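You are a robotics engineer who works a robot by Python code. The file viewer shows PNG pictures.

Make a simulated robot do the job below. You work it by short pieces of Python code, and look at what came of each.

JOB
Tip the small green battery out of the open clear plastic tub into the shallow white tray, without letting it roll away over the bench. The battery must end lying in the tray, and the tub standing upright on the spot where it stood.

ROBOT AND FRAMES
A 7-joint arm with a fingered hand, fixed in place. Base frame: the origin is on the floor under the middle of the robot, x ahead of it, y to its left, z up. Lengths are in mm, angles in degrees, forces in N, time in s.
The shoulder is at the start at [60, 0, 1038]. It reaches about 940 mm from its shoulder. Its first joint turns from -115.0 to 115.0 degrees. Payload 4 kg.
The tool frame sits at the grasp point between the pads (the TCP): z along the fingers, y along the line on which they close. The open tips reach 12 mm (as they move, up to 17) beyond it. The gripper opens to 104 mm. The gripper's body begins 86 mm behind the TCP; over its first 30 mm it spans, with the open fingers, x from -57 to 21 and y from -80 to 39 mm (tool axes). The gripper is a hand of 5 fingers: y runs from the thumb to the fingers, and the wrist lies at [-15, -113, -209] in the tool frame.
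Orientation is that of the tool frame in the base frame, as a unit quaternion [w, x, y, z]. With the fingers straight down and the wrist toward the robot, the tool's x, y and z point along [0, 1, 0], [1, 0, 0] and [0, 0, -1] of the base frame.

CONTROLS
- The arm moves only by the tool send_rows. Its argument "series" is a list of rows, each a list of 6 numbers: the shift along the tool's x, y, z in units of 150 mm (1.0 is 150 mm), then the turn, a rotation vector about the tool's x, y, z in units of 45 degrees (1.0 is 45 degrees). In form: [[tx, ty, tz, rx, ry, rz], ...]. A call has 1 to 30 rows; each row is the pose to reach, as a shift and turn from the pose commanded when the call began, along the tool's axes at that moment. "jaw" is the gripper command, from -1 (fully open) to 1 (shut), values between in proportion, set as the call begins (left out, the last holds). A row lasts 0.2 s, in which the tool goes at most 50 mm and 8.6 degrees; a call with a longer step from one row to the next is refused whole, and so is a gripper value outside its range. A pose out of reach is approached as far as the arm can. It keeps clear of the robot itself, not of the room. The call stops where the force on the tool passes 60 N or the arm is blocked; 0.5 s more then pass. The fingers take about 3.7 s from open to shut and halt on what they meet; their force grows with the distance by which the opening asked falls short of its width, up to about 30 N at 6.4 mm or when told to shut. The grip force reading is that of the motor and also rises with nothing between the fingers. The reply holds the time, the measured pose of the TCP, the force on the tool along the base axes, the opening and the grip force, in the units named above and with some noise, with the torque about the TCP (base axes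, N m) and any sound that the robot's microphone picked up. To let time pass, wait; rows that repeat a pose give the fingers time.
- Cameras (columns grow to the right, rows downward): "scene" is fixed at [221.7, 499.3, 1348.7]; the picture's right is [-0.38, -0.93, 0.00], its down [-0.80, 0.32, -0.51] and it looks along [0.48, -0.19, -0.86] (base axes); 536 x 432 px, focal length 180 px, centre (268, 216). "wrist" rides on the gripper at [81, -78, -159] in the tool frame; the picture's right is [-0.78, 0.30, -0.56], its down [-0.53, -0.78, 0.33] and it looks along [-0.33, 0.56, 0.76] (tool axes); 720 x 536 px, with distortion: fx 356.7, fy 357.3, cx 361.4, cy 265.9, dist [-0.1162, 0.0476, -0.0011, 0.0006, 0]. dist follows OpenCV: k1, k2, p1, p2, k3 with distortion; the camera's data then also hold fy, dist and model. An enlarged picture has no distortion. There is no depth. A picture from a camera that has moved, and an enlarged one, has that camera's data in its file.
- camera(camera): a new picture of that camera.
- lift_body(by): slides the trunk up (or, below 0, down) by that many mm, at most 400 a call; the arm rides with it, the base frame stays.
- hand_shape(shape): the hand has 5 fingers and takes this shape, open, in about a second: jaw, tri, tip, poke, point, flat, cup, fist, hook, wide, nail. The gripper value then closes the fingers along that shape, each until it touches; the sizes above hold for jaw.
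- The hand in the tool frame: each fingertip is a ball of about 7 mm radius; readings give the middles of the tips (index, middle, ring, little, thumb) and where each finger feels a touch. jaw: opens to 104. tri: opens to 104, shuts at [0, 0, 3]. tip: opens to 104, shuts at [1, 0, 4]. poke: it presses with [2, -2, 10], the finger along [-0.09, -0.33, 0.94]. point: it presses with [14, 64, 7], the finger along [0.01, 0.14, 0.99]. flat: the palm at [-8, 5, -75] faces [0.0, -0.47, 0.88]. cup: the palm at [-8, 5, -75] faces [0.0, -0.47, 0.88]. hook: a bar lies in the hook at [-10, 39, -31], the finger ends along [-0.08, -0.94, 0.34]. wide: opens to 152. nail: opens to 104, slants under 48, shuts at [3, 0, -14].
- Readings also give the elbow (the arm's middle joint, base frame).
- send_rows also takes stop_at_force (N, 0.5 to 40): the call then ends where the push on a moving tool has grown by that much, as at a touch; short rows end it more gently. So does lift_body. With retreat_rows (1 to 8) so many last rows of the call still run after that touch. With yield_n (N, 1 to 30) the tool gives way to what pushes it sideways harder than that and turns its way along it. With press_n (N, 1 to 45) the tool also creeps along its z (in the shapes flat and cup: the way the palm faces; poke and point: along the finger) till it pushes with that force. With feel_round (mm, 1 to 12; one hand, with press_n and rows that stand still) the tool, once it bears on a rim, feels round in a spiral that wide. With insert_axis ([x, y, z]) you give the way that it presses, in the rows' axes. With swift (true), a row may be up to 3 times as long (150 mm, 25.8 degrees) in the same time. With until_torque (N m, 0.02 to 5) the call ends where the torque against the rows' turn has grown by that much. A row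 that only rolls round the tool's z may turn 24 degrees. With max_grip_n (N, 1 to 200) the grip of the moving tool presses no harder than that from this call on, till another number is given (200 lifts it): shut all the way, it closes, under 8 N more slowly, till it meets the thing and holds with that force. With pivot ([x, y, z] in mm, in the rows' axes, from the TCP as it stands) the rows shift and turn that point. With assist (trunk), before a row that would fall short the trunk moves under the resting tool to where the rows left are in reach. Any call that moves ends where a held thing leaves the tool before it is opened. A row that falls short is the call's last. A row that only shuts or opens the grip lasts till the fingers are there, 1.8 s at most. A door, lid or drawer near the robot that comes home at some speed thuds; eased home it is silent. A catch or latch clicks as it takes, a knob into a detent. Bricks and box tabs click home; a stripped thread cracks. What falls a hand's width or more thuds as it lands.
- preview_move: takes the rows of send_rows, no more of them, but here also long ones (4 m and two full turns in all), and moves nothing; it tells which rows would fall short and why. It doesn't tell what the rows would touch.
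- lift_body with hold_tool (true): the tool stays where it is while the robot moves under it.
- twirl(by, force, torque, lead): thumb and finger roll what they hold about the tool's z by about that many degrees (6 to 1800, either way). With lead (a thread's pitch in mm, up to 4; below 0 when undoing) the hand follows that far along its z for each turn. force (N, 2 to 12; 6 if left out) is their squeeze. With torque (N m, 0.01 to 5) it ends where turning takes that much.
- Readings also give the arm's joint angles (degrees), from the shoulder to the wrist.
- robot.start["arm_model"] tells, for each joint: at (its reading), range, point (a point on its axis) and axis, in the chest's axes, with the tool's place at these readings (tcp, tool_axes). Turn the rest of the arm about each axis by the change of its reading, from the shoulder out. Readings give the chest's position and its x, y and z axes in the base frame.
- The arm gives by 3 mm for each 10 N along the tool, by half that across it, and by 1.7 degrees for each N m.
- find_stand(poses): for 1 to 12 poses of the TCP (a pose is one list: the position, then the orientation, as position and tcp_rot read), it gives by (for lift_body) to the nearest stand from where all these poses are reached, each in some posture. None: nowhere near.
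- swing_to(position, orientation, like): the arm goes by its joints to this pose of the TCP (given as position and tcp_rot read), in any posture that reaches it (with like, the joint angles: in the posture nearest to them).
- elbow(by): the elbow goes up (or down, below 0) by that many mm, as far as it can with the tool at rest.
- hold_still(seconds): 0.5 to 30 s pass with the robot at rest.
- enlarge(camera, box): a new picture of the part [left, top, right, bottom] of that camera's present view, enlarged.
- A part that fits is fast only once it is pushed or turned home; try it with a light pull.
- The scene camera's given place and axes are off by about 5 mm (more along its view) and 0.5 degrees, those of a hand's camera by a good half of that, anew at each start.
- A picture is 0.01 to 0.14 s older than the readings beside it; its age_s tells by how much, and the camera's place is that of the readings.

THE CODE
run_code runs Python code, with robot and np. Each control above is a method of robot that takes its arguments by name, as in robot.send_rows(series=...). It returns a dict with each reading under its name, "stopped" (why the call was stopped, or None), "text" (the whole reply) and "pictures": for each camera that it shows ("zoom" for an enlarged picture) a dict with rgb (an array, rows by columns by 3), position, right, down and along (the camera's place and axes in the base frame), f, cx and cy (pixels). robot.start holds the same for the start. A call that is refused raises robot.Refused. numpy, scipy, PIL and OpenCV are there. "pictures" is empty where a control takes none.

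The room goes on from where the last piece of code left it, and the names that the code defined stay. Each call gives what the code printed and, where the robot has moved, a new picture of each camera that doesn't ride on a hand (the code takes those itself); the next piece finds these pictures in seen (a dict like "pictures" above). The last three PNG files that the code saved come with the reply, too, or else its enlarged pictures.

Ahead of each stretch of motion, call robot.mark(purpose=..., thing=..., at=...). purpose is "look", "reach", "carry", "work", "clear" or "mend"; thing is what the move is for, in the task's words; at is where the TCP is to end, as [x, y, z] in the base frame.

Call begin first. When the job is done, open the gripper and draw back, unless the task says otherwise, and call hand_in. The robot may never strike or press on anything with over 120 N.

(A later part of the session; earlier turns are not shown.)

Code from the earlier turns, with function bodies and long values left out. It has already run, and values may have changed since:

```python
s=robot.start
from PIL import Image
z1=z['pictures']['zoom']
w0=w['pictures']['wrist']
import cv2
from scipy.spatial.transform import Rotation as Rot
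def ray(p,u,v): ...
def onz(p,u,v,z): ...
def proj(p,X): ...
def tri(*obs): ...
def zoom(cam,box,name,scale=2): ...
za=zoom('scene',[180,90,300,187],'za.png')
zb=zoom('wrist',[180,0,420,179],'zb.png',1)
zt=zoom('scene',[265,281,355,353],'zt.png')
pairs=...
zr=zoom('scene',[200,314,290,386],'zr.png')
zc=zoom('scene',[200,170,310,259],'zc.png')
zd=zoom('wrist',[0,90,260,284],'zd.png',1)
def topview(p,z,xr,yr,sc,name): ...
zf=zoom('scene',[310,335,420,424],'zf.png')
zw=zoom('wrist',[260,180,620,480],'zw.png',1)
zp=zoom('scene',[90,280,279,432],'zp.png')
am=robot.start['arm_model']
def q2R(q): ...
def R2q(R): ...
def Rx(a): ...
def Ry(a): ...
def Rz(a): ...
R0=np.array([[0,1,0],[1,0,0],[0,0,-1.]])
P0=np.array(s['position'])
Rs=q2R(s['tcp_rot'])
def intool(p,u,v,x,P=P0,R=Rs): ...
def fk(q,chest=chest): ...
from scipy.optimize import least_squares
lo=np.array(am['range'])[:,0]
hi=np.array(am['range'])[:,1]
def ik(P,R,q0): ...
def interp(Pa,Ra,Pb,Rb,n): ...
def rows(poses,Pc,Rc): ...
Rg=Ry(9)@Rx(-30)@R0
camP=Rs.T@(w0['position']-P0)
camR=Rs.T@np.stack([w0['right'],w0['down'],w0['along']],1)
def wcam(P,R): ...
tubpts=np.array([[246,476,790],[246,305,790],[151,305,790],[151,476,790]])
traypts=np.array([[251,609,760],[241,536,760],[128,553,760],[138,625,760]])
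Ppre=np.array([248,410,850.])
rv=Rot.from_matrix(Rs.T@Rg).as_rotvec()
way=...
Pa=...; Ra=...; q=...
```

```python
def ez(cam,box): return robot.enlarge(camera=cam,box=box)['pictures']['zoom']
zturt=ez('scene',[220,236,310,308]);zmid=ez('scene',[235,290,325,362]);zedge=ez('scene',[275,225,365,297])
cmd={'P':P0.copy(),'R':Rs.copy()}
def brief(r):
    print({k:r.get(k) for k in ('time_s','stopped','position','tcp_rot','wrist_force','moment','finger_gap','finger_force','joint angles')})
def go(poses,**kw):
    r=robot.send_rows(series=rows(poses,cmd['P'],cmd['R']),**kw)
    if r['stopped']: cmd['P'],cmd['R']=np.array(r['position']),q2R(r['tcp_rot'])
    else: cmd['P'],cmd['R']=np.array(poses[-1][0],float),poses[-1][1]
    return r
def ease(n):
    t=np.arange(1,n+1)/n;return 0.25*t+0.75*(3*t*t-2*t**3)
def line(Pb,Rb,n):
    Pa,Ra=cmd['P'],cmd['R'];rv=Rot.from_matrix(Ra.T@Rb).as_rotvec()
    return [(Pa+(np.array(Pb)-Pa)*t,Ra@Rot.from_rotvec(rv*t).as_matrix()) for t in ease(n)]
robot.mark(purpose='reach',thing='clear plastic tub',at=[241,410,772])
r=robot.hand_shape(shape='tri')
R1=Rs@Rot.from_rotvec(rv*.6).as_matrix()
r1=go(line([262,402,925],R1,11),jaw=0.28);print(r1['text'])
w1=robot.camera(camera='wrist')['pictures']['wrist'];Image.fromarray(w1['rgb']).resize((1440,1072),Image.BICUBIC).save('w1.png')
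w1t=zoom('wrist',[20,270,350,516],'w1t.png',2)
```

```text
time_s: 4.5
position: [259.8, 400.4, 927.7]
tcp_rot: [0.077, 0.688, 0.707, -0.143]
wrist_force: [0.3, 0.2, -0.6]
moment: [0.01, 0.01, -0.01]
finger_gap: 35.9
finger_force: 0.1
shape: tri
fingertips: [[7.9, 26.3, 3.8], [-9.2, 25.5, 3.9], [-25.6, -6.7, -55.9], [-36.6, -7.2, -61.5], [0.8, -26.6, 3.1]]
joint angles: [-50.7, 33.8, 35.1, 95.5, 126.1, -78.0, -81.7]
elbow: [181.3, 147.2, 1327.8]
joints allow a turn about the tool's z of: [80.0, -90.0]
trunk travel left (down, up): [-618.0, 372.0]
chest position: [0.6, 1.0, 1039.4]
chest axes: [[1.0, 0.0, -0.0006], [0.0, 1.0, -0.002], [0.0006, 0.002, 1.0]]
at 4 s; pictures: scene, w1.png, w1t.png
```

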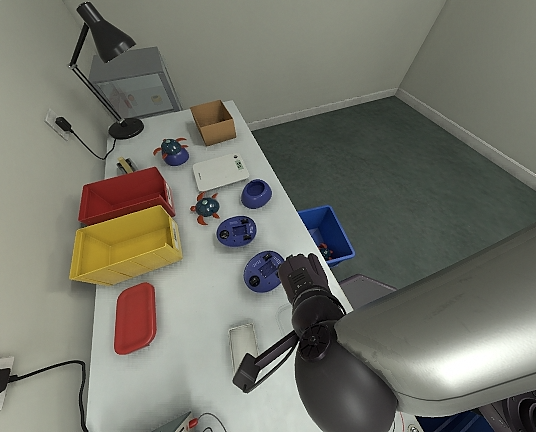

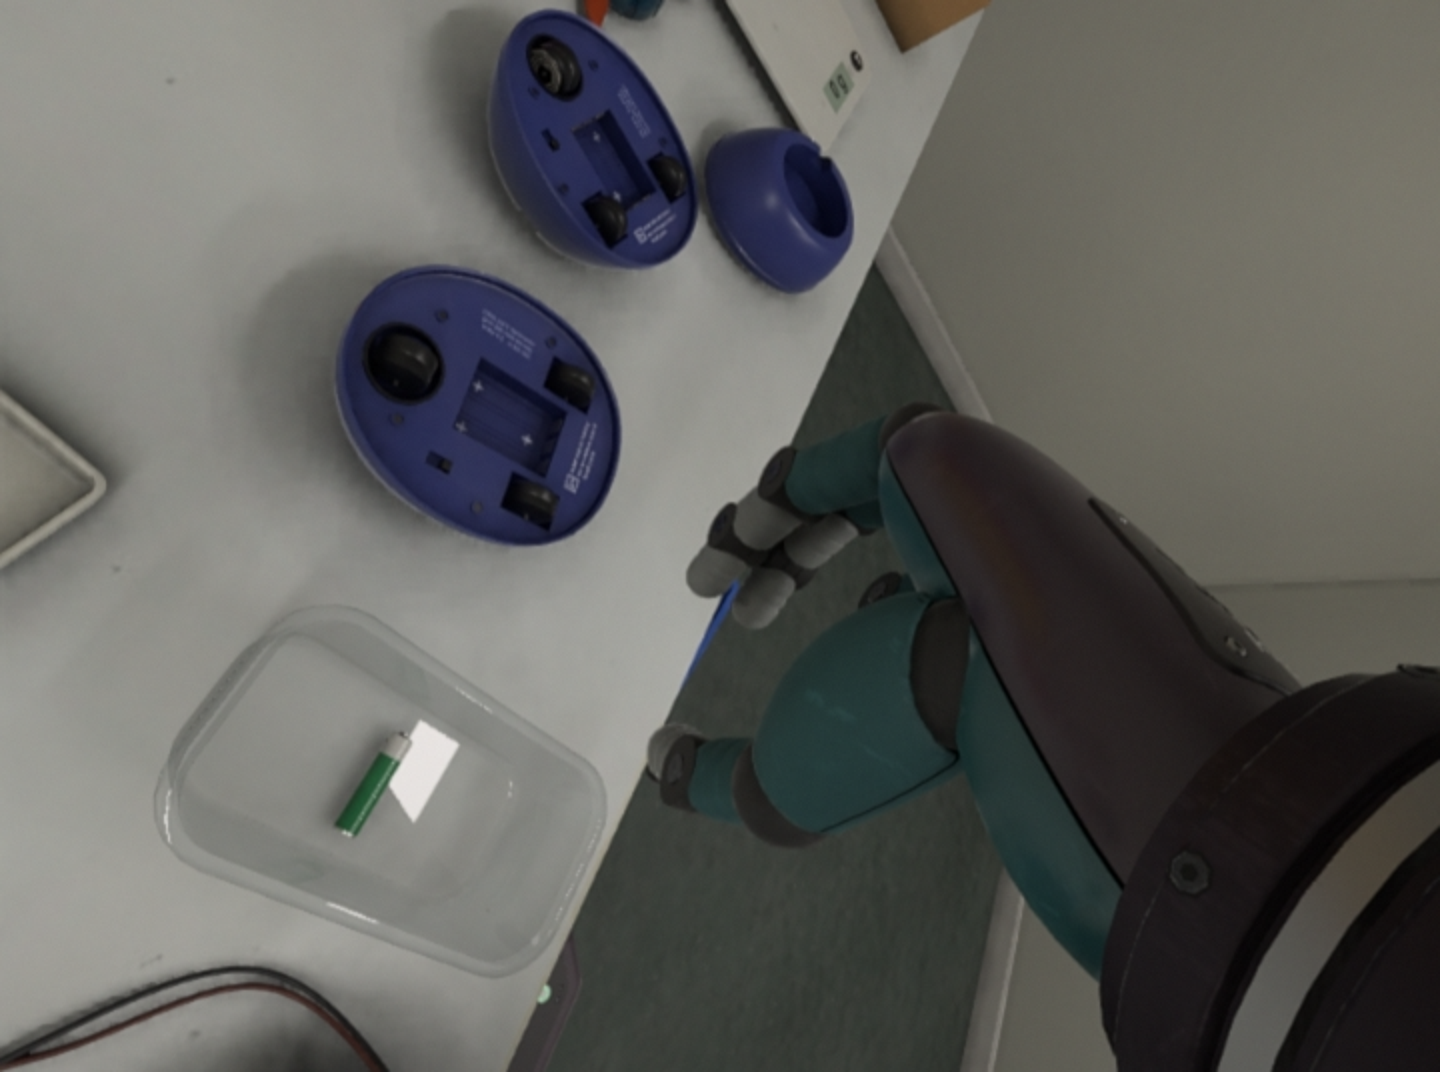

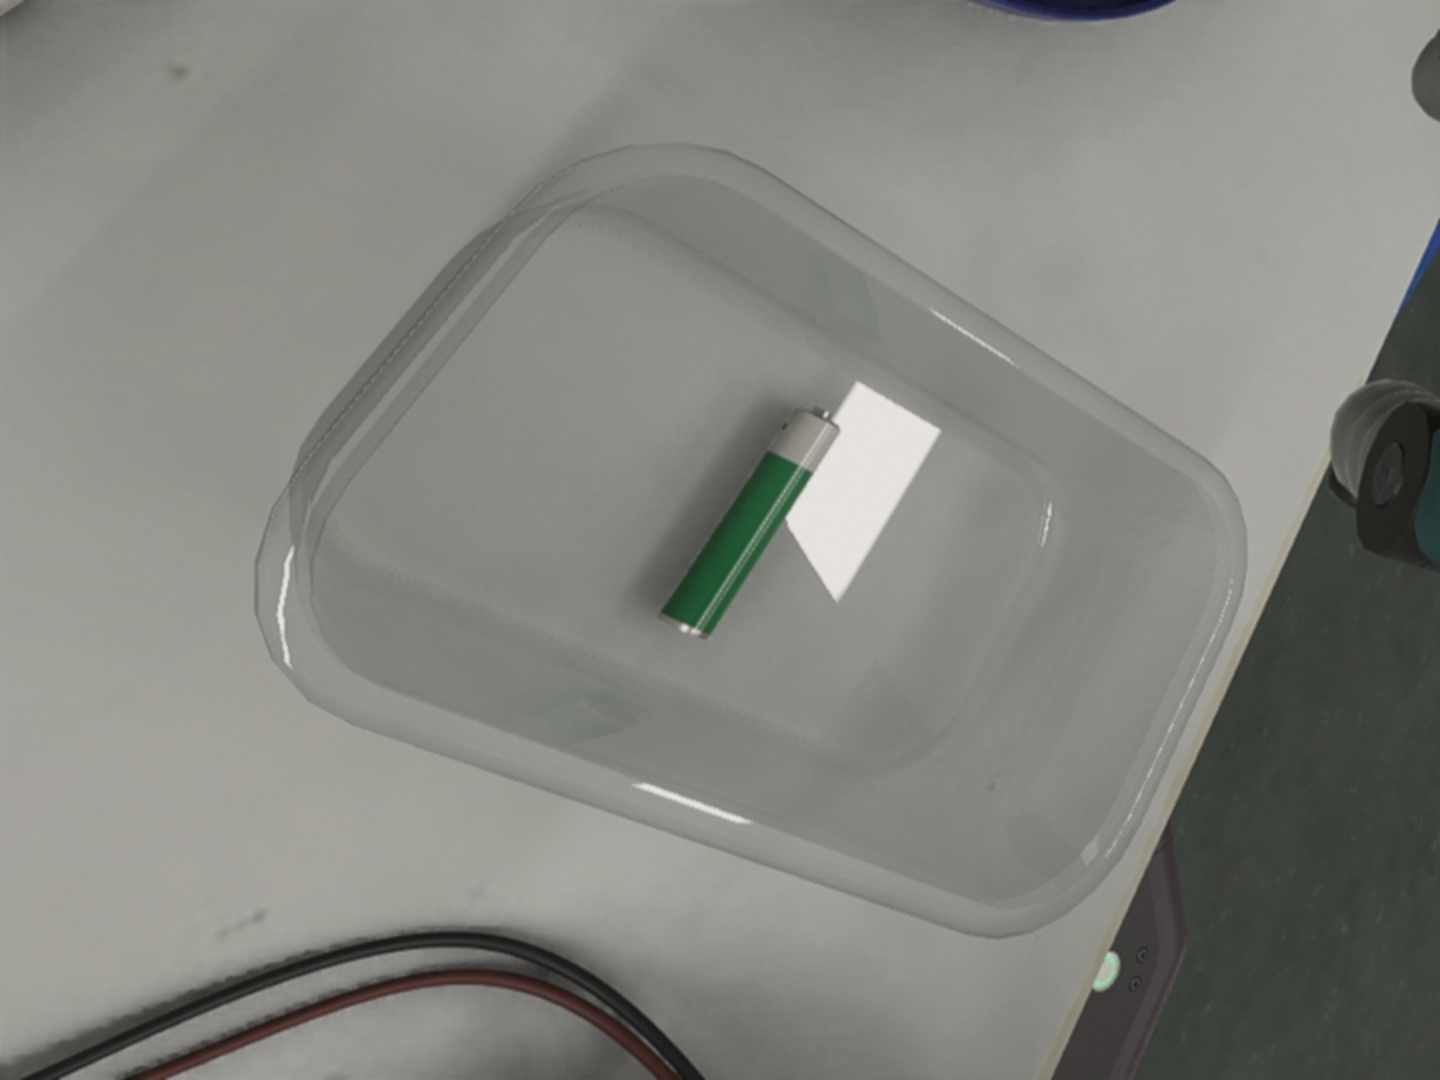

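```python
w1u=zoom('wrist',[140,125,340,274],'w1u.png',1)
w1r=zoom('wrist',[0,185,148,295],'w1r.png',1)
w1f=ez('wrist',[240,0,520,208])
w1s=ez('wrist',[0,0,180,134])
def sv(p,name,scale=2):
    im=Image.fromarray(p['rgb']);im.resize((im.width*scale,im.height*scale),Image.BICUBIC).save(name)
sv(zturt,'zturt.png')
print(tri((zt,433/2,322/2),(w1t,821/2,412/2)),tri((zr,740/2,158/2),(w1t,179/2,72/2)))
```

```text
(array([221.3, 396.5, 774.1]), [0.4, 0.4]) (array([218.4, 514.6, 795.5]), [2.6, 2.6])
at 4 s; pictures: w1u.png, w1r.png, zturt.png
```

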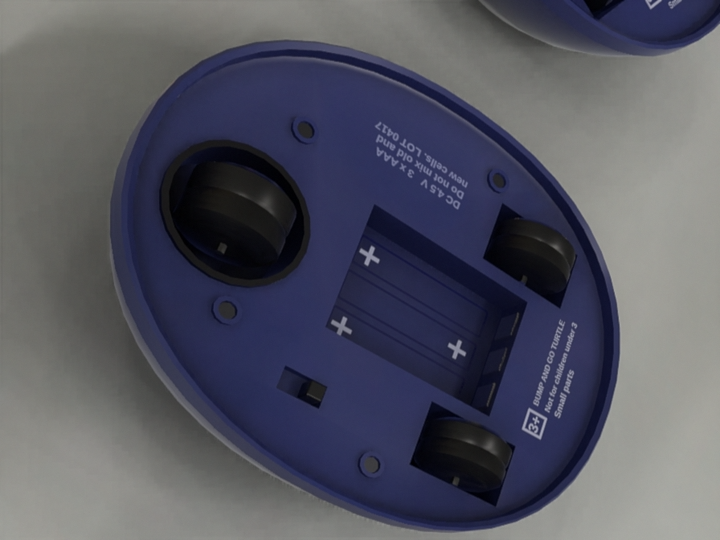

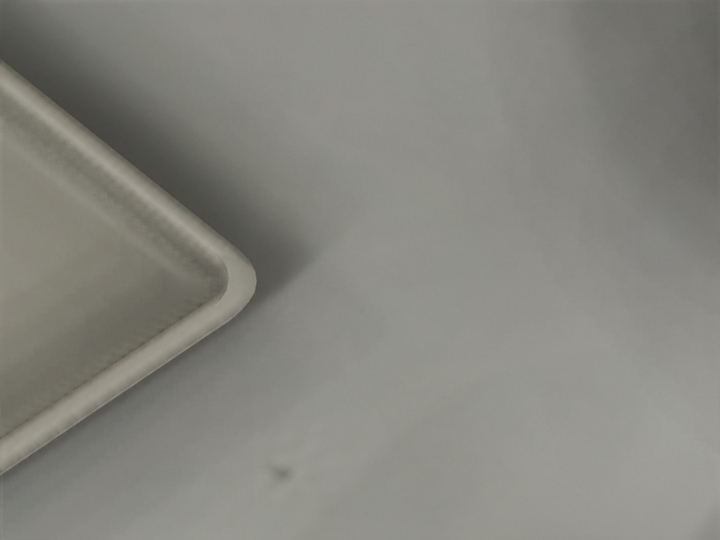

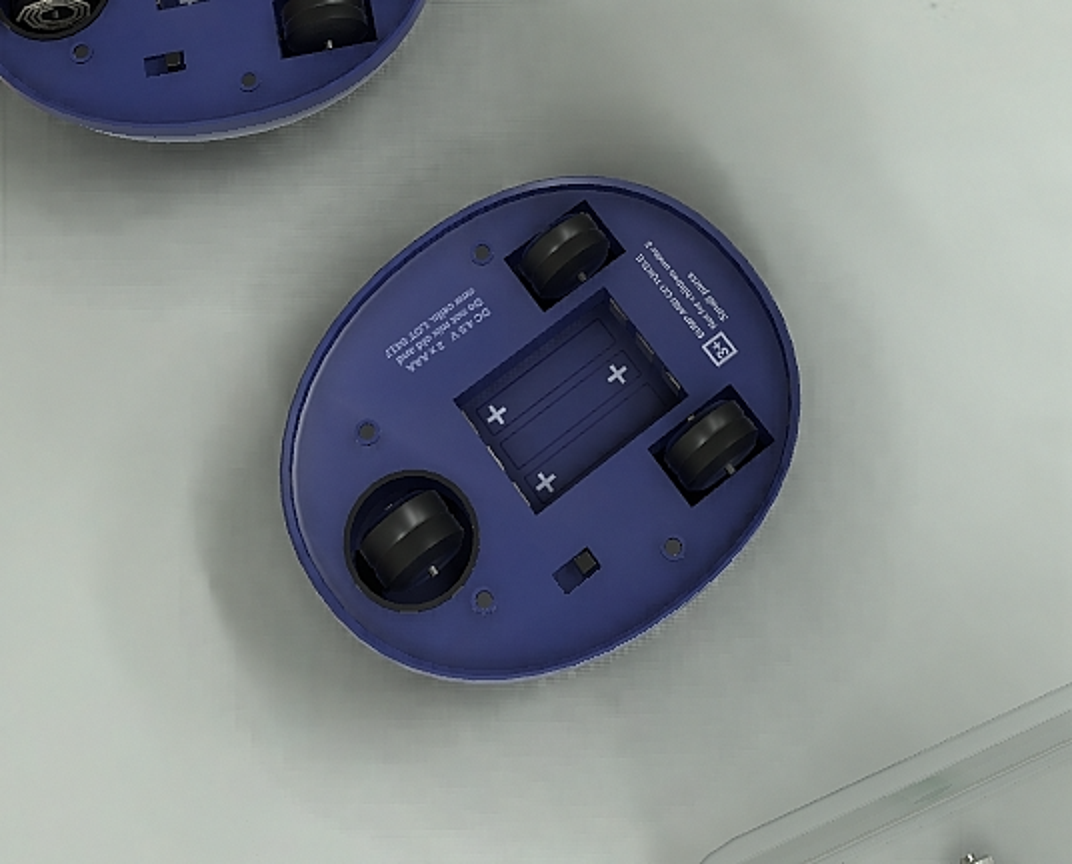

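```python
sv(w1f,'w1f.png',1);sv(w1s,'w1s.png',1)
w1h=zoom('wrist',[300,240,513,399],'w1h.png',1)
P1=np.array(r1['position']);R1m=q2R(r1['tcp_rot'])
print(proj(w1h,[P1+R1m@np.array(t) for t in r1['fingertips']]), w1h['f'])
print(proj(zp,onz(w1,85,40,750))*2)
for pt in [(259,917),(991,788)]: print(proj(zt,onz(w1t,pt[0]/2,pt[1]/2,750))*2,proj(z1,onz(w1t,pt[0]/2,pt[1]/2,750)))
print(proj(zf,onz(w1,97.5,517,750))*2)
```

```text
[[182.5 161.9]
 [254.7 213.8]
 [549.1 366.3]
 [638.7 401.3]
 [115.8 464.3]] 1169.4
[[714.6  39.1]]
[[539.2 847.6]] [[335.8 274.3]]
[[848.6 371. ]] [[422.8 140.3]]
[[123.8 196.6]]
at 4 s; pictures: w1f.png, w1s.png, w1h.png
```

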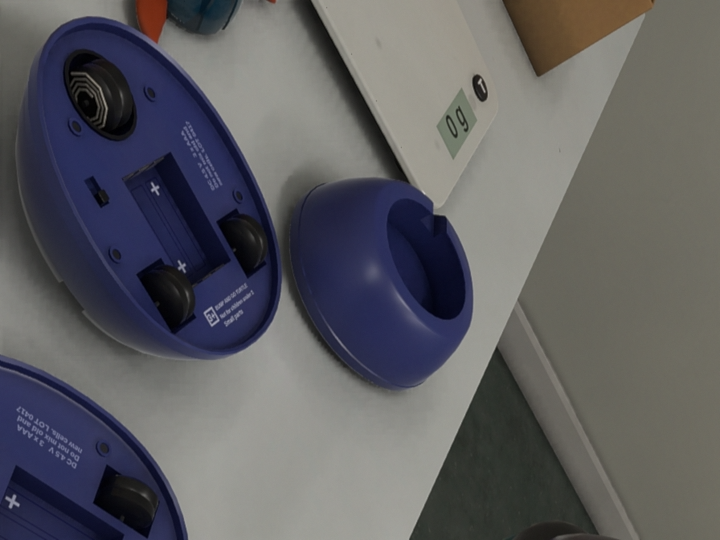

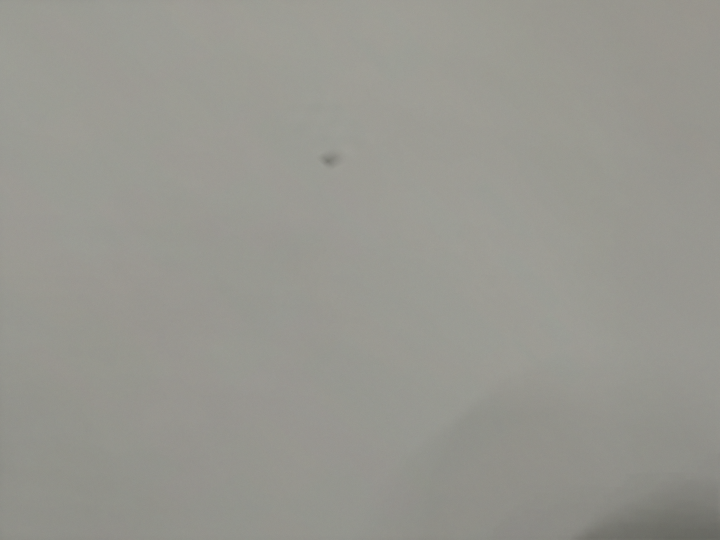

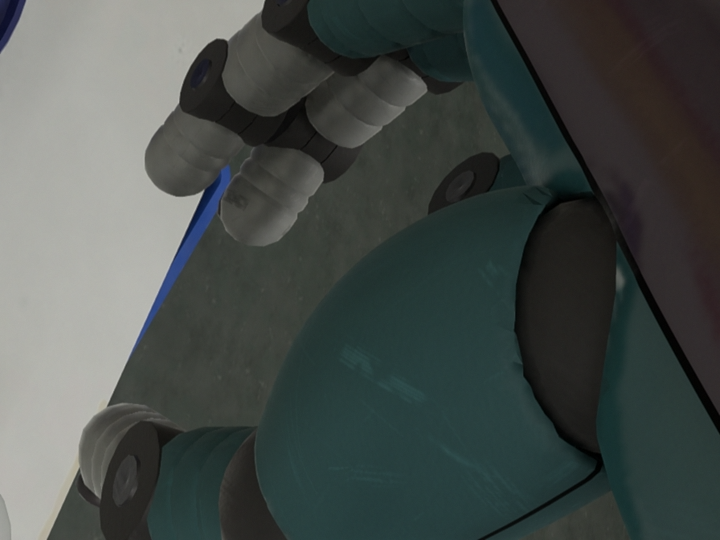

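```python
obs={}
def add(n,view,p,u,v,sc=1): obs.setdefault(n,[]).append((view,p,u/sc,v/sc))
for k,(a,b) in pairs.items(): add(k,'s',za,*a,2);add(k,'w0',zb,*b)
for k,(a,b) in {'speck3':((420,437),(264,264)),'plus':((434,595),(38,341)),'screw':((382,478),(127,236)),'flip':((197,467),(79,105))}.items(): add(k,'s',zc,*a,2);add(k,'w0',zd,*b)
add('T','w1',w1f,480,88);add('boxR','w1',w1f,538,76);add('plus','w1',w1f,181,267);add('screw','w1',w1f,238,196);add('spot','w1',w1f,378,42)
add('3p','s',zc,501,600,2);add('3p','w0',zd,52,393);add('3p','w1',w1f,212,317)
for k,a,b in [('p2',(344,585),(155,188)),('sc2',(248,552),(151,93)),('sc3',(262,681),(76,127)),('sc4',(399,704),(116,255))]: add(k,'s',zc,*a,2);add(k,'w1',w1f,*b)
for k,a,b in [('a',(497,414),(369,256)),('b',(546,482),(342,326)),('c',(617,374),(457,350)),('d',(367,432),(306,129)),('e',(482,253),(498,180)),('f',(484,599),(228,309)),('g',(673,547),(372,464)),('h',(719,349),(535,424))]: add(k,'s',zturt,*a,2);add(k,'w1',w1u,*b)
add('speck4','s',zr,740,158,2);add('speck4','w1',w1r,282,474)
add('speck5','s',zp,696,41,2);add('speck5','w1',w1s,330,160)
add('speck6','s',zt,839,381,2);add('speck6','w1',w1t,991,788,2)
add('speck7','s',zf,112,217,2);add('speck7','w1',w1,195,1034,2)
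add('speck8','s',zturt,933,6,2);add('speck8','w1',w1h,181,50)
add('bplus','s',zt,433,322,2);add('bplus','w1',w1t,821,412,2)
add('bminus','s',zt,519,519,2);add('bminus','w1',w1t,685,629,2)
add('trayc','s',zr,629,116,2);add('trayc','w1',w1r,242,282)
bench={'corner','boxR','boxL'}|{k for k in obs if k.startswith('speck')}
tips=[(w1h,P1+R1m@np.array(r1['fingertips'][0]),181,160),(w1h,P1+R1m@np.array(r1['fingertips'][1]),256,210)]
def adj(p,e):
    A=np.stack([p['right'],p['down'],p['along']],1);c=dict(p)
    c['position']=p['position']+A@e[:3];B=A@Rot.from_rotvec(np.radians(e[3:6])).as_matrix();c['right'],c['down'],c['along']=B.T;return c
def ba(verbose=True):
    global E,PT,ZB
    names=list(obs);views=sorted({o[0] for n in names for o in obs[n]}-{'s'})
    x0=np.r_[np.zeros(12+6*len(views)),745,np.concatenate([tri(*[o[1:] for o in obs[n]])[0] for n in names])]
    k0=13+6*len(views)
    def errs(x):
        e={'s':x[:6],'w':x[6:12]}
        for i,v in enumerate(views): e[v]=x[6:12]+x[12+6*i:18+6*i]
        return e
    def f(x):
        e=errs(x);r=[x[:6]/[4,4,7,.4,.4,.4],x[6:12]/[2,2,3,.25,.25,.25],x[12:k0-1]/np.tile([.4,.4,.4,.08,.08,.08],len(views))]
        for i,n in enumerate(names):
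            X=x[k0+3*i:k0+3*i+3]
            for v,p,u,w in obs[n]: r.append((proj(adj(p,e[v]),X)[0]-[u,w])/(0.6 if v=='s' else 1.0))
            if n in bench: r.append([(X[2]-x[k0-1])/0.4])
        for p,X,u,w in tips: r.append((proj(adj(p,e['w']),X)[0]-[u,w])/5)
        return np.concatenate(r)
    R=least_squares(f,x0,loss='soft_l1',x_scale='jac');x=R.x
    sd=np.sqrt(np.diag(np.linalg.inv(R.jac.T@R.jac)))
    E=errs(x);ZB=x[k0-1];PT={n:x[k0+3*i:k0+3*i+3] for i,n in enumerate(names)}
    print('rms',np.sqrt(np.mean(R.fun**2)),'max',np.abs(R.fun).max(),'bench',ZB,'+-',sd[k0-1])
    for k,v in E.items(): print(k,np.round(v,2).tolist())
    if verbose:
        for i,n in enumerate(names): print(n,PT[n],sd[k0+3*i:k0+3*i+3])
ba()
print(np.linalg.norm(PT['bplus']-PT['bminus']))
```

```text
rms 0.381441129685919 max 3.0040396633385553 bench 748.6885462200127 +- 2.4268286512579804
s [4.9, -0.1, 10.16, -0.3, 0.15, 0.02]
w [-0.05, 0.33, -1.57, 0.01, 0.01, 0.05]
w0 [-0.05, 0.29, -1.57, 0.04, 0.02, 0.03]
w1 [-0.07, 0.34, -1.59, -0.0, 0.0, 0.07]
corner [1399.6  249.8  748.7] [8.3 2.9 2.5]
boxR [1044.7  333.8  748.6] [4.7 2.3 2.5]
boxL [1033.5  491.8  748.8] [4.5 2.7 2.5]
speck1 [965.5 468.9 748.6] [4.  2.5 2.5]
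speck2 [1026.1  276.5  748.7] [4.6 2.3 2.5]
T [886.7 383.2 767.1] [3.5 2.1 2.7]
spot [784.4 457.4 765.4] [2.7 2.1 2.5]
boxtop [1045.7  335.   847.9] [5.6 2.2 3.1]
speck3 [588.3 447.  748.7] [1.9 2.  2.4]
plus [506.3 464.8 776.8] [1.7 1.9 2.4]
screw [551.8 468.2 789.5] [1.8 1.9 2.4]
flip [604.9 531.7 753.9] [2.1 2.2 2.8]
3p [489.3 444.5 789.7] [1.7 1.9 2.3]
p2 [521.9 493.8 777.6] [2.  2.  2.7]
sc2 [540.4 521.  790.1] [2.  2.  2.6]
sc3 [491.  529.7 790. ] [1.9 2.  2.6]
sc4 [465.6 489.3 790. ] [1.8 2.  2.6]
a [359.  457.9 776.7] [1.6 2.  2.5]
b [338.1 452.6 778.1] [1.6 2.  2.6]
c [356.5 425.  777.7] [1.6 2.  2.5]
d [363.7 490.6 791.1] [1.6 2.  2.5]
e [396.2 447.4 790.4] [1.6 2.  2.5]
f [315.7 477.6 790.8] [1.6 2.  2.6]
g [309.5 430.4 791. ] [1.6 2.  2.5]
h [349.6 399.8 790.2] [1.6 2.  2.5]
speck4 [219.7 511.1 748.7] [1.5 2.1 2.5]
speck5 [375.8 614.7 748.7] [1.6 2.2 2.4]
speck6 [172.5 301.4 748.7] [1.8 2.3 2.4]
speck7 [ 98.7 392.4 748.7] [1.8 2.3 2.5]
speck8 [429.3 290.8 748.8] [1.8 2.1 2.4]
bplus [221.4 388.5 756.2] [1.6 2.2 3. ]
bminus [177.5 389.7 760.5] [1.7 2.2 3. ]
trayc [237.6 532.3 764. ] [1.5 2.1 3.3]
44.11583805224683
at 4 s; pictures: none, as the robot has not moved
```

```python
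rim_s=[(200,300),(400,209),(640,100),(690,96),(735,113),(770,141),(830,252),(893,370),(902,420),(889,480),(850,521),(615,643),(380,765),(320,773),(268,752),(228,710),(180,586),(133,465),(127,410),(150,347)]
rim_w1=[(735,156),(970,308),(1205,460),(1240,502),(1247,555),(1235,622),(1180,740),(1122,862),(1085,905),(1035,931),(975,936),(670,833),(365,729),(305,698),(268,652),(255,600),(266,525),(537,187),(585,157),(660,143)]
def sdf(XY,c):
    cx,cy,th,a,b,r=c;d=(XY-[cx,cy])@Rz(th)[:2,:2];q=np.abs(d)-[a-r,b-r]
    return np.linalg.norm(np.maximum(q,0),axis=1)+np.minimum(q.max(1),0)-r
def fitrim(sets,x0):
    def f(x): return np.concatenate([sdf(np.array([onz(adj(p,E[v]),u/sc,w/sc,x[6])[:2] for u,w in pts]),x[:6]) for v,p,pts,sc in sets])
    R=least_squares(f,x0);print(R.x,'rms',np.sqrt(np.mean(R.fun**2)).round(2));return R.x
rim=fitrim([('s',zt,rim_s,2),('w1',w1t,rim_w1,2)],[199,390,0,47,85,25,795])
print('inner rim');
for pt in [(200,335),(640,124),(755,165),(868,390),(825,505),(385,735),(255,695),(158,470)]:
    X=onz(adj(zt,E['s']),pt[0]/2,pt[1]/2,rim[6]);print(X,sdf(X[None,:2],rim[:6]))
print('floor')
for pt in [(230,355),(590,190),(690,245),(750,380),(715,473),(340,657),(228,625),(185,480)]: print(onz(adj(zt,E['s']),pt[0]/2,pt[1]/2,ZB+1))
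print('floor outer')
for pt in [(230,340),(590,177),(710,240),(770,390),(730,485),(345,675),(215,625),(170,480)]: print(onz(adj(zt,E['s']),pt[0]/2,pt[1]/2,ZB+4))
print('tray')
for pt in [(333,185),(637,97),(742,697),(407,808)]: print(onz(adj(zr,E['s']),pt[0]/2,pt[1]/2,765))
print('handle',[onz(adj(zf,E['s']),*p,z) for p,z in [((560/2,360/2),800),((740/2,345/2),860),((740/2,345/2),880)]])
```

```text
[199.5 389.4  -0.   45.   81.3  25.5 808.9] rms 0.33
inner rim
[238.7 446.8 808.9] [-5.8]
[240.  334.5 808.9] [-4.6]
[222.4 314.6 808.9] [-6.2]
[174.  316.  808.9] [-6.9]
[159.1 336.5 808.9] [-4.5]
[158.4 441.8 808.9] [-3.9]
[174.5 463.5 808.9] [-6.4]
[218.6 465.8 808.9] [-4.9]
floor
[233.5 436.6 749.7]
[232.8 336.6 749.7]
[212.3 319.7 749.7]
[181.  321.7 749.7]
[167.2 339.9 749.7]
[168.1 439.  749.7]
[183.4 460.3 749.7]
[213.6 457.6 749.7]
floor outer
[236.4 435.6 752.7]
[235.4 335.9 752.7]
[211.5 315.3 752.7]
[177.5 319.2 752.7]
[164.1 338.6 752.7]
[164.9 439.8 752.7]
[184.7 463.2 752.7]
[215.  461.1 752.7]
tray
[249.9 598.3 765. ]
[240.1 528.5 765. ]
[131.6 544.5 765. ]
[141.1 613.4 765. ]
handle [array([ 46. , 316.3, 800. ]), array([ 53.5, 299. , 860. ]), array([ 60.6, 307. , 880. ])]
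at 4 s; pictures: none, as the robot has not moved
```

```python
cab_s=np.array([(0,270),(25,190),(70,120),(130,85),(215,74),(300,80),(400,100),(500,132),(580,165),(650,215),(720,270),(760,320)])/2
cab_w=np.array([(30,1078),(150,1027),(280,975),(370,947),(450,938),(520,950),(600,987),(660,1035),(697,1078)])/2
tt=np.linspace(0,len(cab_s)-1,600);cs=np.stack([np.interp(tt,np.arange(len(cab_s)),cab_s[:,i]) for i in (0,1)],1)
for u,v in cab_w:
    res=[tri((adj(zf,E['s']),*c),(adj(w1t,E['w1']),u,v)) for c in cs]
    res=[a for a in res if 740<a[0][2]<950];b=min(res,key=lambda a:a[1][0]);print(b)
lip=np.array([199.5,308.1,809])
for beta,gy in ((30,400),(40,408)):
    Rg=Ry(5)@Rx(-beta)@R0;G=np.array([238.5,gy,790])
    q=np.array(r1['joint angles']);Pa,Ra=P1,R1m
    way=[(G+[5,0,60],Rg),(G,Rg)]
    for th,z in ((30,850),(60,805),(90,768),(105,768)):
        M=Rz(-8)@Rx(th);way.append((np.array([193,590,z])+M@(G-lip),M@Rg))
    for Pb,Rb in way:
        for P,R in interp(Pa,Ra,Pb,Rb,8): q,e=ik(P,R,q)
        pts=fk(q)[2];print(q,round(e,1),'tcp',Pb,'elbow',pts[3],'wrist',pts[5]);Pa,Ra=Pb,Rb
```

```text
(array([ 97.1, 380.1, 741.2]), [49.5, 49.5])
(array([102.8, 424.9, 754.8]), [0.0, 0.0])
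(array([113. , 413.8, 757. ]), [0.0, 0.0])
(array([117.4, 401.1, 749.3]), [0.0, 0.0])
(array([122.6, 392.5, 755. ]), [0.0, 0.0])
(array([121.4, 375.9, 745.5]), [0.0, 0.0])
(array([129.3, 381.5, 789.6]), [0.1, 0.1])
(array([137.8, 396.9, 840.3]), [0.0, 0.0])
(array([144.1, 411.6, 877.6]), [0.0, 0.0])
[-58.9  48.9  30.9  88.8 122.7 -84.9 -80. ] 0.0 tcp [243.5 400.  850. ] elbow [ 195.9  224.7 1268.9] wrist [ 146.9  491.7 1047.8]
[-60.8  55.8  28.9  88.4 120.  -80.8 -75.1] 0.0 tcp [238.5 400.  790. ] elbow [ 201.1  251.6 1235.5] wrist [141.9 491.7 987.8]
[-75.2  71.8  29.8  30.3 118.9 -85.7 -80.9] 0.0 tcp [244.  672.8 879.5] elbow [ 144.9  320.6 1147.8] wrist [ 145.7  666.9 1096.6]
[-68.4  51.3  23.2  78.8 100.9 -49.2 -31.6] 0.0 tcp [240.3 646.4 875.1] elbow [ 160.5  253.1 1257.3] wrist [ 127.2  535.6 1053.4]
[-68.6  51.7  18.2 103.5  46.7 -55.2  39.2] 0.0 tcp [234.3 603.4 859.9] elbow [ 160.   254.7 1255.6] wrist [111.  421.  951.6]
[-68.3  57.6  17.3 108.7  32.3 -73.3  59.1] 0.0 tcp [230.9 579.2 861.7] elbow [ 169.1  273.5 1226.3] wrist [105.2 380.  899. ]
[-62.6  55.2  29.4  79.4 122.9 -94.8 -87.8] 0.0 tcp [243.5 408.  850. ] elbow [ 192.   254.3 1238.3] wrist [ 145.3  531.  1029.1]
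[-64.1  61.9  27.9  78.5 121.1 -90.9 -83.7] 0.0 tcp [238.5 408.  790. ] elbow [ 194.8  276.8 1203.4] wrist [140.3 531.  969.1]
[-82.4  84.2  27.2   2.  119.3 -98.9 -99. ] 15.2 tcp [245.  679.7 883.5] elbow [ 106.3  344.3 1074.2] wrist [ 147.3  691.  1099.4]
[-68.9  54.3  25.5  68.7 111.5 -58.7 -49.9] 0.0 tcp [240.9 650.3 882. ] elbow [ 162.3  264.2 1242.8] wrist [ 130.6  571.4 1078.1]
[-70.7  47.   16.3 100.8  62.2 -46.3  21.4] 0.0 tcp [234.3 603.4 867.9] elbow [ 144.4  240.8 1277.1] wrist [112.  439.8 990.9]
[-69.4  50.6  16.7 109.7  41.2 -62.   48.4] 0.0 tcp [230.6 577.1 869.4] elbow [ 155.   252.3 1260.6] wrist [104.7 388.1 941.9]
at 4 s; pictures: none, as the robot has not moved
```

```python
print(Rot.from_matrix(R1m@cmd['R'].T).as_rotvec(degrees=True))
Rg=Ry(5)@Rx(-38)@R0;G=np.array([238.5,406,787])
cmd['P']=P1.copy()
r2=go(line(G+[4,0,52],Rg,7));brief(r2)
P2=np.array(r2['position']);R2m=q2R(r2['tcp_rot']);print(Rot.from_matrix(R2m@cmd['R'].T).as_rotvec(degrees=True))
w2=robot.camera(camera='wrist')['pictures']['wrist'];sv(w2,'w2.png')
w2t=zoom('wrist',[60,200,420,468],'w2t.png',2)
print({k:proj(w2,v)[0].round().tolist() for k,v in PT.items()})
```

```text
[0.1 0.2 0.2]
{'time_s': 6.4, 'stopped': None, 'position': [244.2, 408.0, 839.3], 'tcp_rot': [0.201, 0.658, 0.678, -0.26], 'wrist_force': [0.0, 1.2, -0.7], 'moment': [0.02, 0.02, 0.01], 'finger_gap': 35.9, 'finger_force': 0.1, 'joint angles': [-62.0, 54.5, 29.3, 81.8, 122.7, -91.8, -85.5]}
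[-0.1  0.  -0. ]
{'corner': [501.0, -6.0], 'boxR': [475.0, 3.0], 'boxL': [471.0, -101.0], 'speck1': [463.0, -73.0], 'speck2': [475.0, 36.0], 'T': [467.0, -0.0], 'spot': [448.0, -36.0], 'boxtop': [527.0, -7.0], 'speck3': [393.0, 27.0], 'plus': [388.0, 35.0], 'screw': [415.0, 12.0], 'flip': [385.0, -74.0], '3p': [399.0, 64.0], 'p2': [387.0, -6.0], 'sc2': [401.0, -53.0], 'sc3': [378.0, -50.0], 'sc4': [379.0, 21.0], 'a': [318.0, 131.0], 'b': [309.0, 155.0], 'c': [333.0, 171.0], 'd': [323.0, 79.0], 'e': [360.0, 115.0], 'f': [293.0, 142.0], 'g': [318.0, 210.0], 'h': [354.0, 204.0], 'speck4': [77.0, 211.0], 'speck5': [146.0, -232.0], 'speck6': [257.0, 448.0], 'speck7': [95.0, 550.0], 'speck8': [376.0, 226.0], 'bplus': [238.0, 347.0], 'bminus': [204.0, 411.0], 'trayc': [87.0, 141.0]}
at 6 s; pictures: scene, w2.png, w2t.png
```

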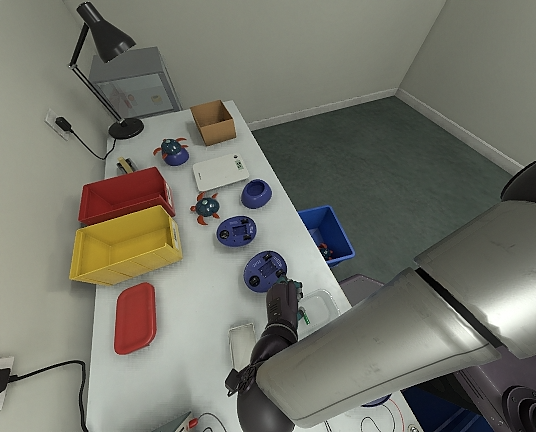

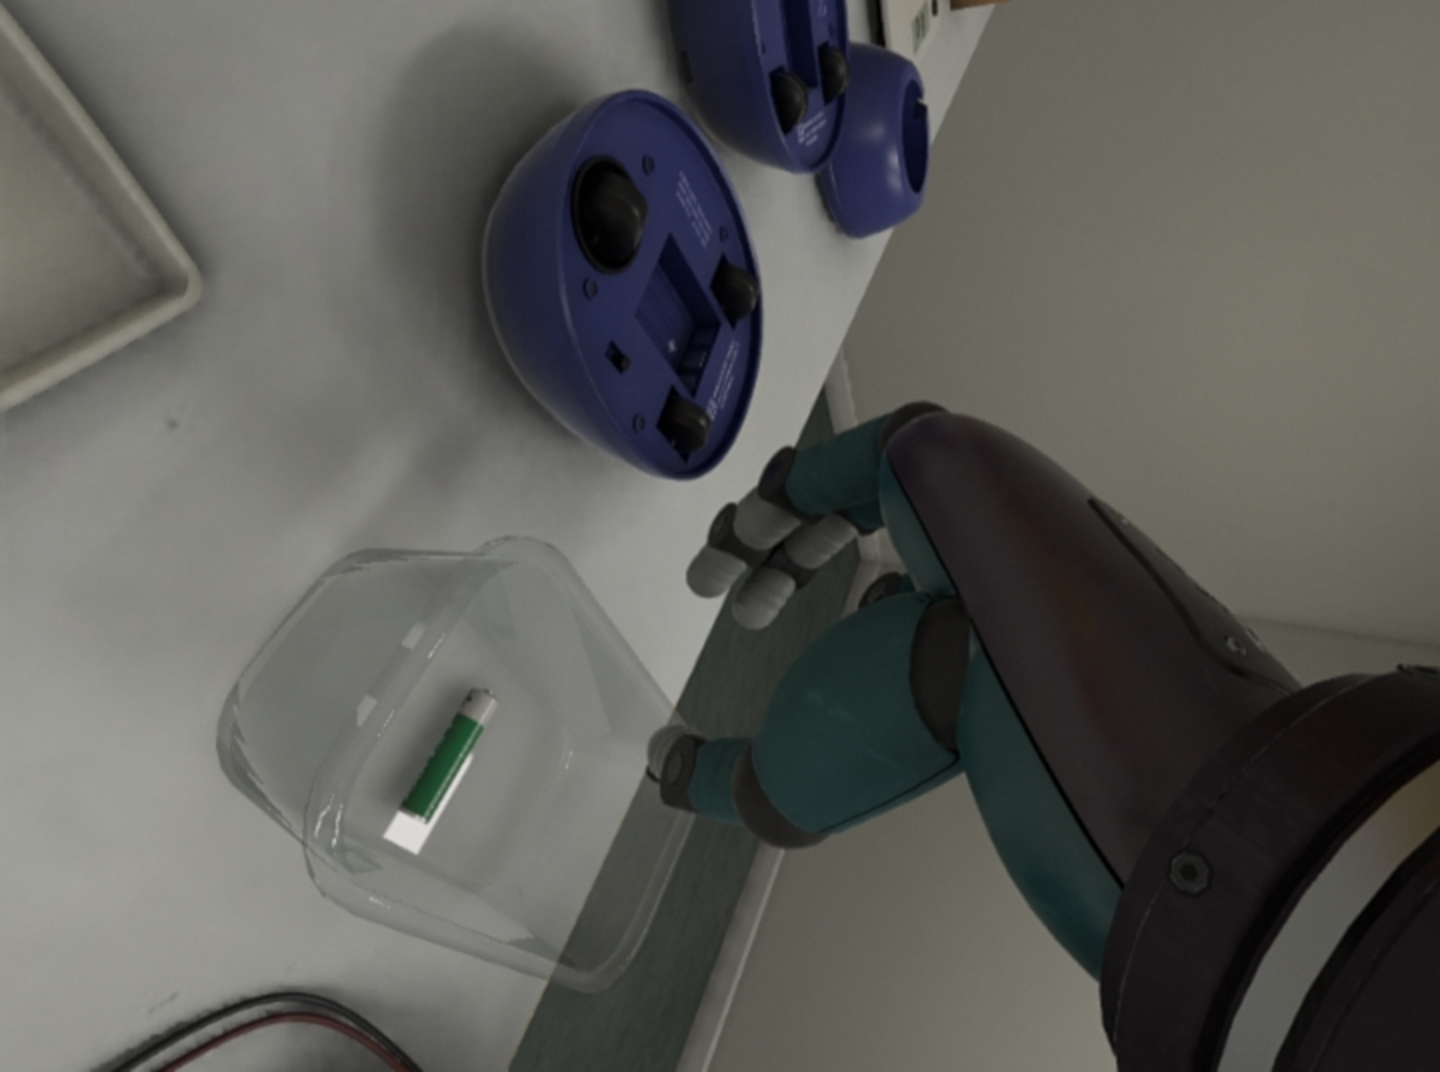

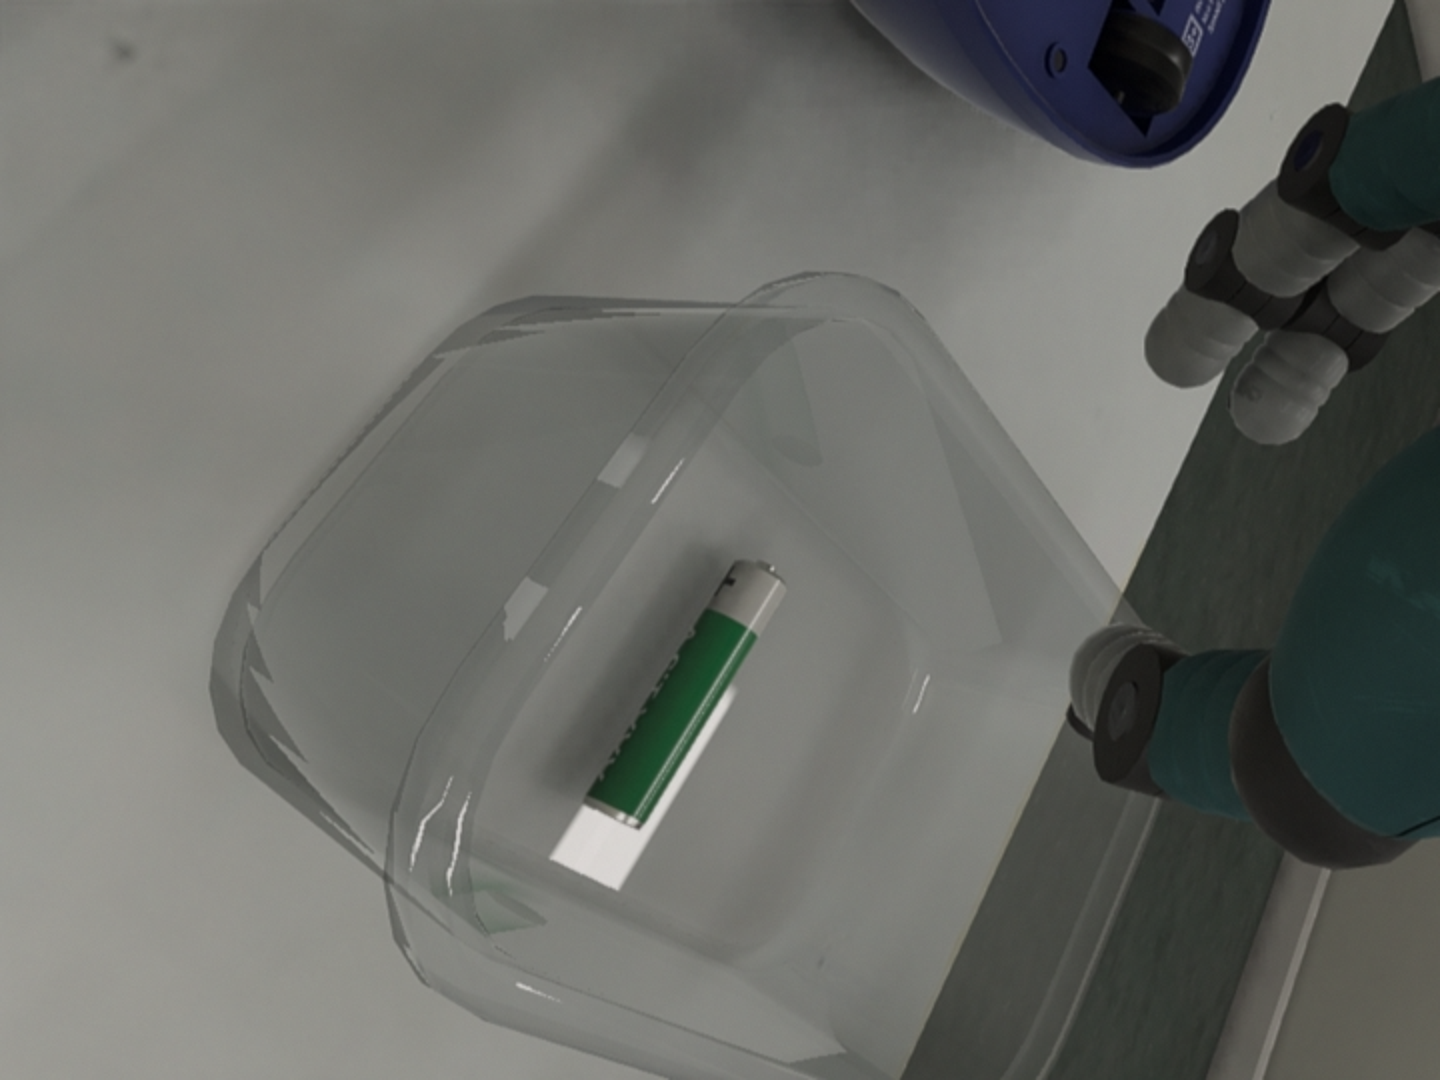

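```python
w2r=zoom('wrist',[0,90,190,231],'w2r.png',1)
w2u=zoom('wrist',[200,40,470,241],'w2u.png',1)
w2b=zoom('wrist',[160,325,300,429],'w2b.png',1)
```

```text
at 6 s; pictures: w2r.png, w2u.png, w2b.png
```

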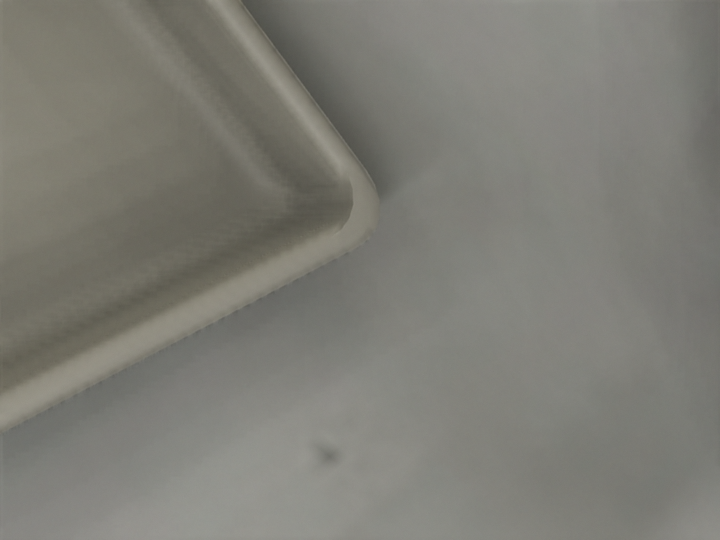

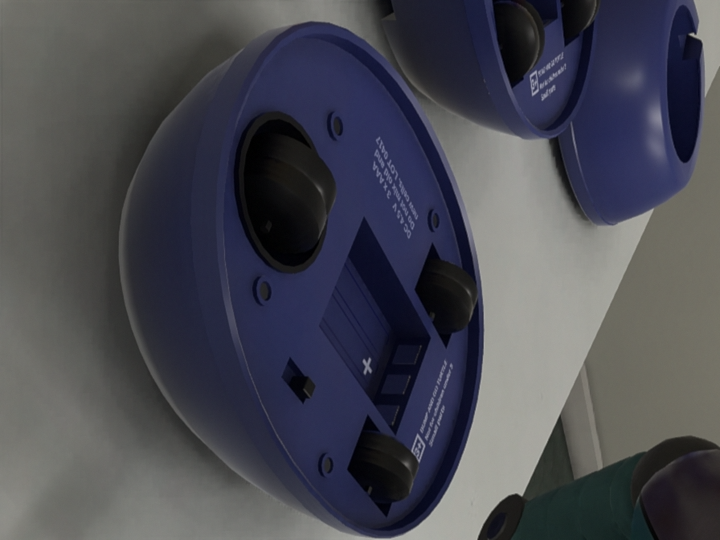

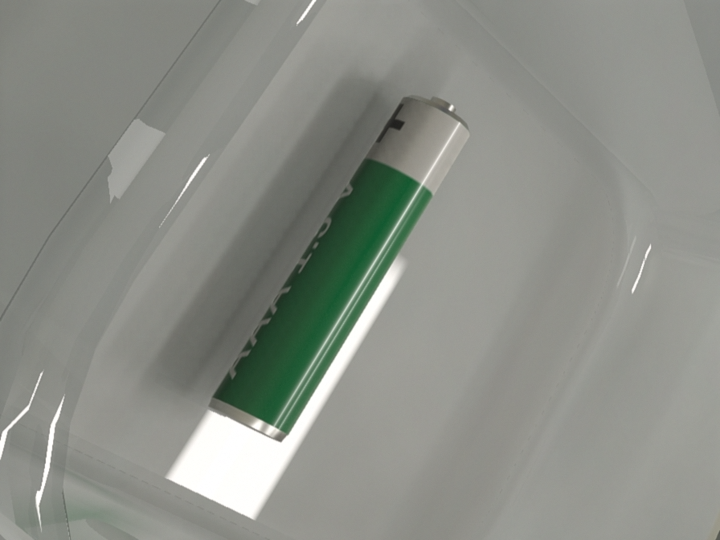

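```python
add('speck4','w2',w2r,329,456);add('trayc','w2',w2r,367,210)
for k,b in [('c',(367,366)),('d',(337,125)),('e',(435,219)),('f',(264,291)),('g',(327,464)),('h',(418,447)),('3p',(535,82))]: add(k,'w2',w2u,*b)
add('bplus','w2',w2b,443,106);add('speck6','w2',w2t,821,961,2)
obs.pop('bminus',None)
ba()
rim_w2=[(920,318),(1030,470),(1130,610),(900,293),(860,275),(810,272),(765,287),(735,306),(600,478),(415,748),(393,830),(393,935),(425,985),(490,1021),(690,1078)]
rim=fitrim([('s',zt,rim_s,2),('w1',w1t,rim_w1,2),('w2',w2t,rim_w2,2)],[199,390,0,47,85,25,805])
```

```text
rms 0.4419584749719722 max 3.3542691302596004 bench 751.4666219458476 +- 1.4559156919019813
s [4.87, 0.45, 8.22, -0.24, 0.11, 0.08]
w [-0.09, 0.14, -4.26, 0.02, 0.06, 0.07]
w0 [-0.11, 0.06, -4.31, 0.05, 0.06, 0.07]
w1 [0.1, 0.09, -3.76, -0.01, 0.1, 0.1]
w2 [-0.22, 0.24, -4.76, 0.03, 0.04, 0.04]
corner [1399.   250.2  751.5] [7.9 2.6 1.5]
boxR [1043.6  334.4  751.5] [4.3 2.1 1.5]
boxL [1032.4  492.4  751.5] [4.1 2.6 1.5]
speck1 [964.3 469.5 751.4] [3.6 2.4 1.5]
speck2 [1024.8  277.1  751.4] [4.2 2.  1.5]
T [885.3 383.9 770. ] [3.2 1.9 1.9]
spot [783.1 458.  768.2] [2.3 2.1 1.8]
boxtop [1043.9  335.7  850.9] [5.3 2.  2.6]
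speck3 [587.2 447.8 751.5] [1.5 1.9 1.5]
plus [505.3 465.6 779.3] [1.3 1.9 1.7]
screw [550.8 469.  792. ] [1.4 1.9 1.7]
flip [603.8 532.4 756.6] [1.7 2.2 2.1]
3p [488.2 445.4 792.3] [1.3 1.9 1.6]
p2 [521.  494.5 780. ] [1.6 2.  2.1]
sc2 [539.5 521.7 792.5] [1.7 2.  2.1]
sc3 [490.2 530.4 792.3] [1.5 2.1 2. ]
sc4 [464.7 490.1 792.3] [1.5 2.  2. ]
a [358.2 458.8 779.1] [1.3 2.  1.9]
b [337.4 453.5 780.4] [1.4 2.  1.9]
c [355.6 426.  780.3] [1.3 1.9 1.5]
d [363.1 491.4 792.9] [1.2 2.  1.5]
e [395.3 448.4 792.9] [1.3 1.9 1.5]
f [314.9 478.4 792.7] [1.3 2.  1.5]
g [308.8 431.3 792.8] [1.3 1.9 1.5]
h [348.9 400.8 792.3] [1.3 1.8 1.5]
speck4 [219.1 512.  751.5] [1.4 2.2 1.5]
speck5 [374.8 615.2 751.4] [1.2 2.4 1.5]
speck6 [172.  302.9 751.4] [1.7 2.  1.5]
speck7 [ 98.5 393.7 751.5] [1.8 2.1 1.5]
speck8 [428.3 292.1 751.5] [1.5 1.8 1.5]
bplus [220.9 390.2 760.4] [1.5 2.  1.4]
trayc [237.1 533.2 767.2] [1.4 2.2 1.5]
[199.  389.9  -0.1  45.3  82.1  26.2 808.9] rms 0.53
at 6 s; pictures: none, as the robot has not moved
```

```python
def tcp_of(p):
    A=np.stack([p['right'],p['down'],p['along']],1);R=A@camR.T;return p['position']-R@camP,R
for p in (w0,zb,zd,w1,w1t,w1h,w2,w2t,w2b): print(tcp_of(p)[0])
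print(camP)
Ph,Rh=tcp_of(w1h)
ft=np.mean([r1['fingertips'],r2['fingertips']],0)
tips=[(w1h,Ph+Rh@ft[0],181,160),(w1h,Ph+Rh@ft[1],256,210)]
Pz,Rz_=tcp_of(zw);print(proj(zw,[Pz+Rz_@np.array(t) for t in s['fingertips']]),proj(adj(zw,E['w']),[Pz+Rz_@np.array(t) for t in s['fingertips']]))
ba(False);print(PT['trayc'],PT['bplus'])
rim=fitrim([('s',zt,rim_s,2),('w1',w1t,rim_w1,2),('w2',w2t,rim_w2,2)],[199,390,0,47,85,25,805])
def rr(a,b,r,z,n=6):
    pts=[]
    for k,(sx,sy) in enumerate([(1,1),(-1,1),(-1,-1),(1,-1)]):
        for t in np.linspace(0,90,n)+90*k: pts.append([sx*(a-r)+r*np.cos(np.radians(t)),sy*(b-r)+r*np.sin(np.radians(t)),z])
    pts=np.array(pts+pts[:1]);out=[]
    for p,q in zip(pts[:-1],pts[1:]): out+=list(np.linspace(p,q,int(np.linalg.norm(p-q)/3)+2)[:-1])
    return np.array(out)
def draw(p,curves,name,sc=2):
    im=cv2.resize(p['rgb'],None,fx=sc,fy=sc,interpolation=cv2.INTER_CUBIC)
    for C,col in curves:
        for u,v in proj(p,C)*sc:
            if abs(u)<5000 and abs(v)<5000: cv2.circle(im,(int(u),int(v)),2,col,-1)
    Image.fromarray(im).save(name)
C=np.array([rim[0],rim[1],0])
draw(adj(w2t,E['w2']),[(rr(*rim[3:7])+C,(255,0,0)),(rr(40.5,77,21,rim[6])+C,(255,255,0)),(rr(36,73,20,ZB+4)+C,(0,0,255))],'o.png')
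```

```text
[ 468.1  203.8 1026.9]
[ 468.1  203.8 1026.9]
[ 468.1  203.8 1026.9]
[259.8 400.4 927. ]
[259.8 400.4 927. ]
[259.8 400.4 927. ]
[243.5 405.7 839. ]
[243.5 405.7 839. ]
[243.5 405.7 839. ]
[  80.3  -77.  -161.6]
[[235.4 124.7]
 [269.2 147.7]
 [307.7 167.5]
 [370.4 176.9]
 [128.3 463.9]] [[234.6 125. ]
 [267.8 147.6]
 [305.7 166.9]
 [367.1 176.1]
 [130.6 455.8]]
rms 0.4445891006706639 max 3.354010128443008 bench 751.3012358014248 +- 1.4598723528752586
s [4.77, 0.73, 8.23, -0.24, 0.12, 0.08]
w [-0.38, 0.2, -4.35, 0.02, 0.06, 0.06]
w0 [-0.39, 0.12, -4.38, 0.05, 0.06, 0.06]
w1 [-0.19, 0.16, -3.84, -0.01, 0.1, 0.09]
w2 [-0.5, 0.29, -4.89, 0.03, 0.04, 0.03]
[236.8 533.3 767. ] [220.7 390.3 760.2]
[198.8 390.1  -0.1  45.3  82.1  26.2 808.7] rms 0.53
at 6 s; pictures: o.png
```

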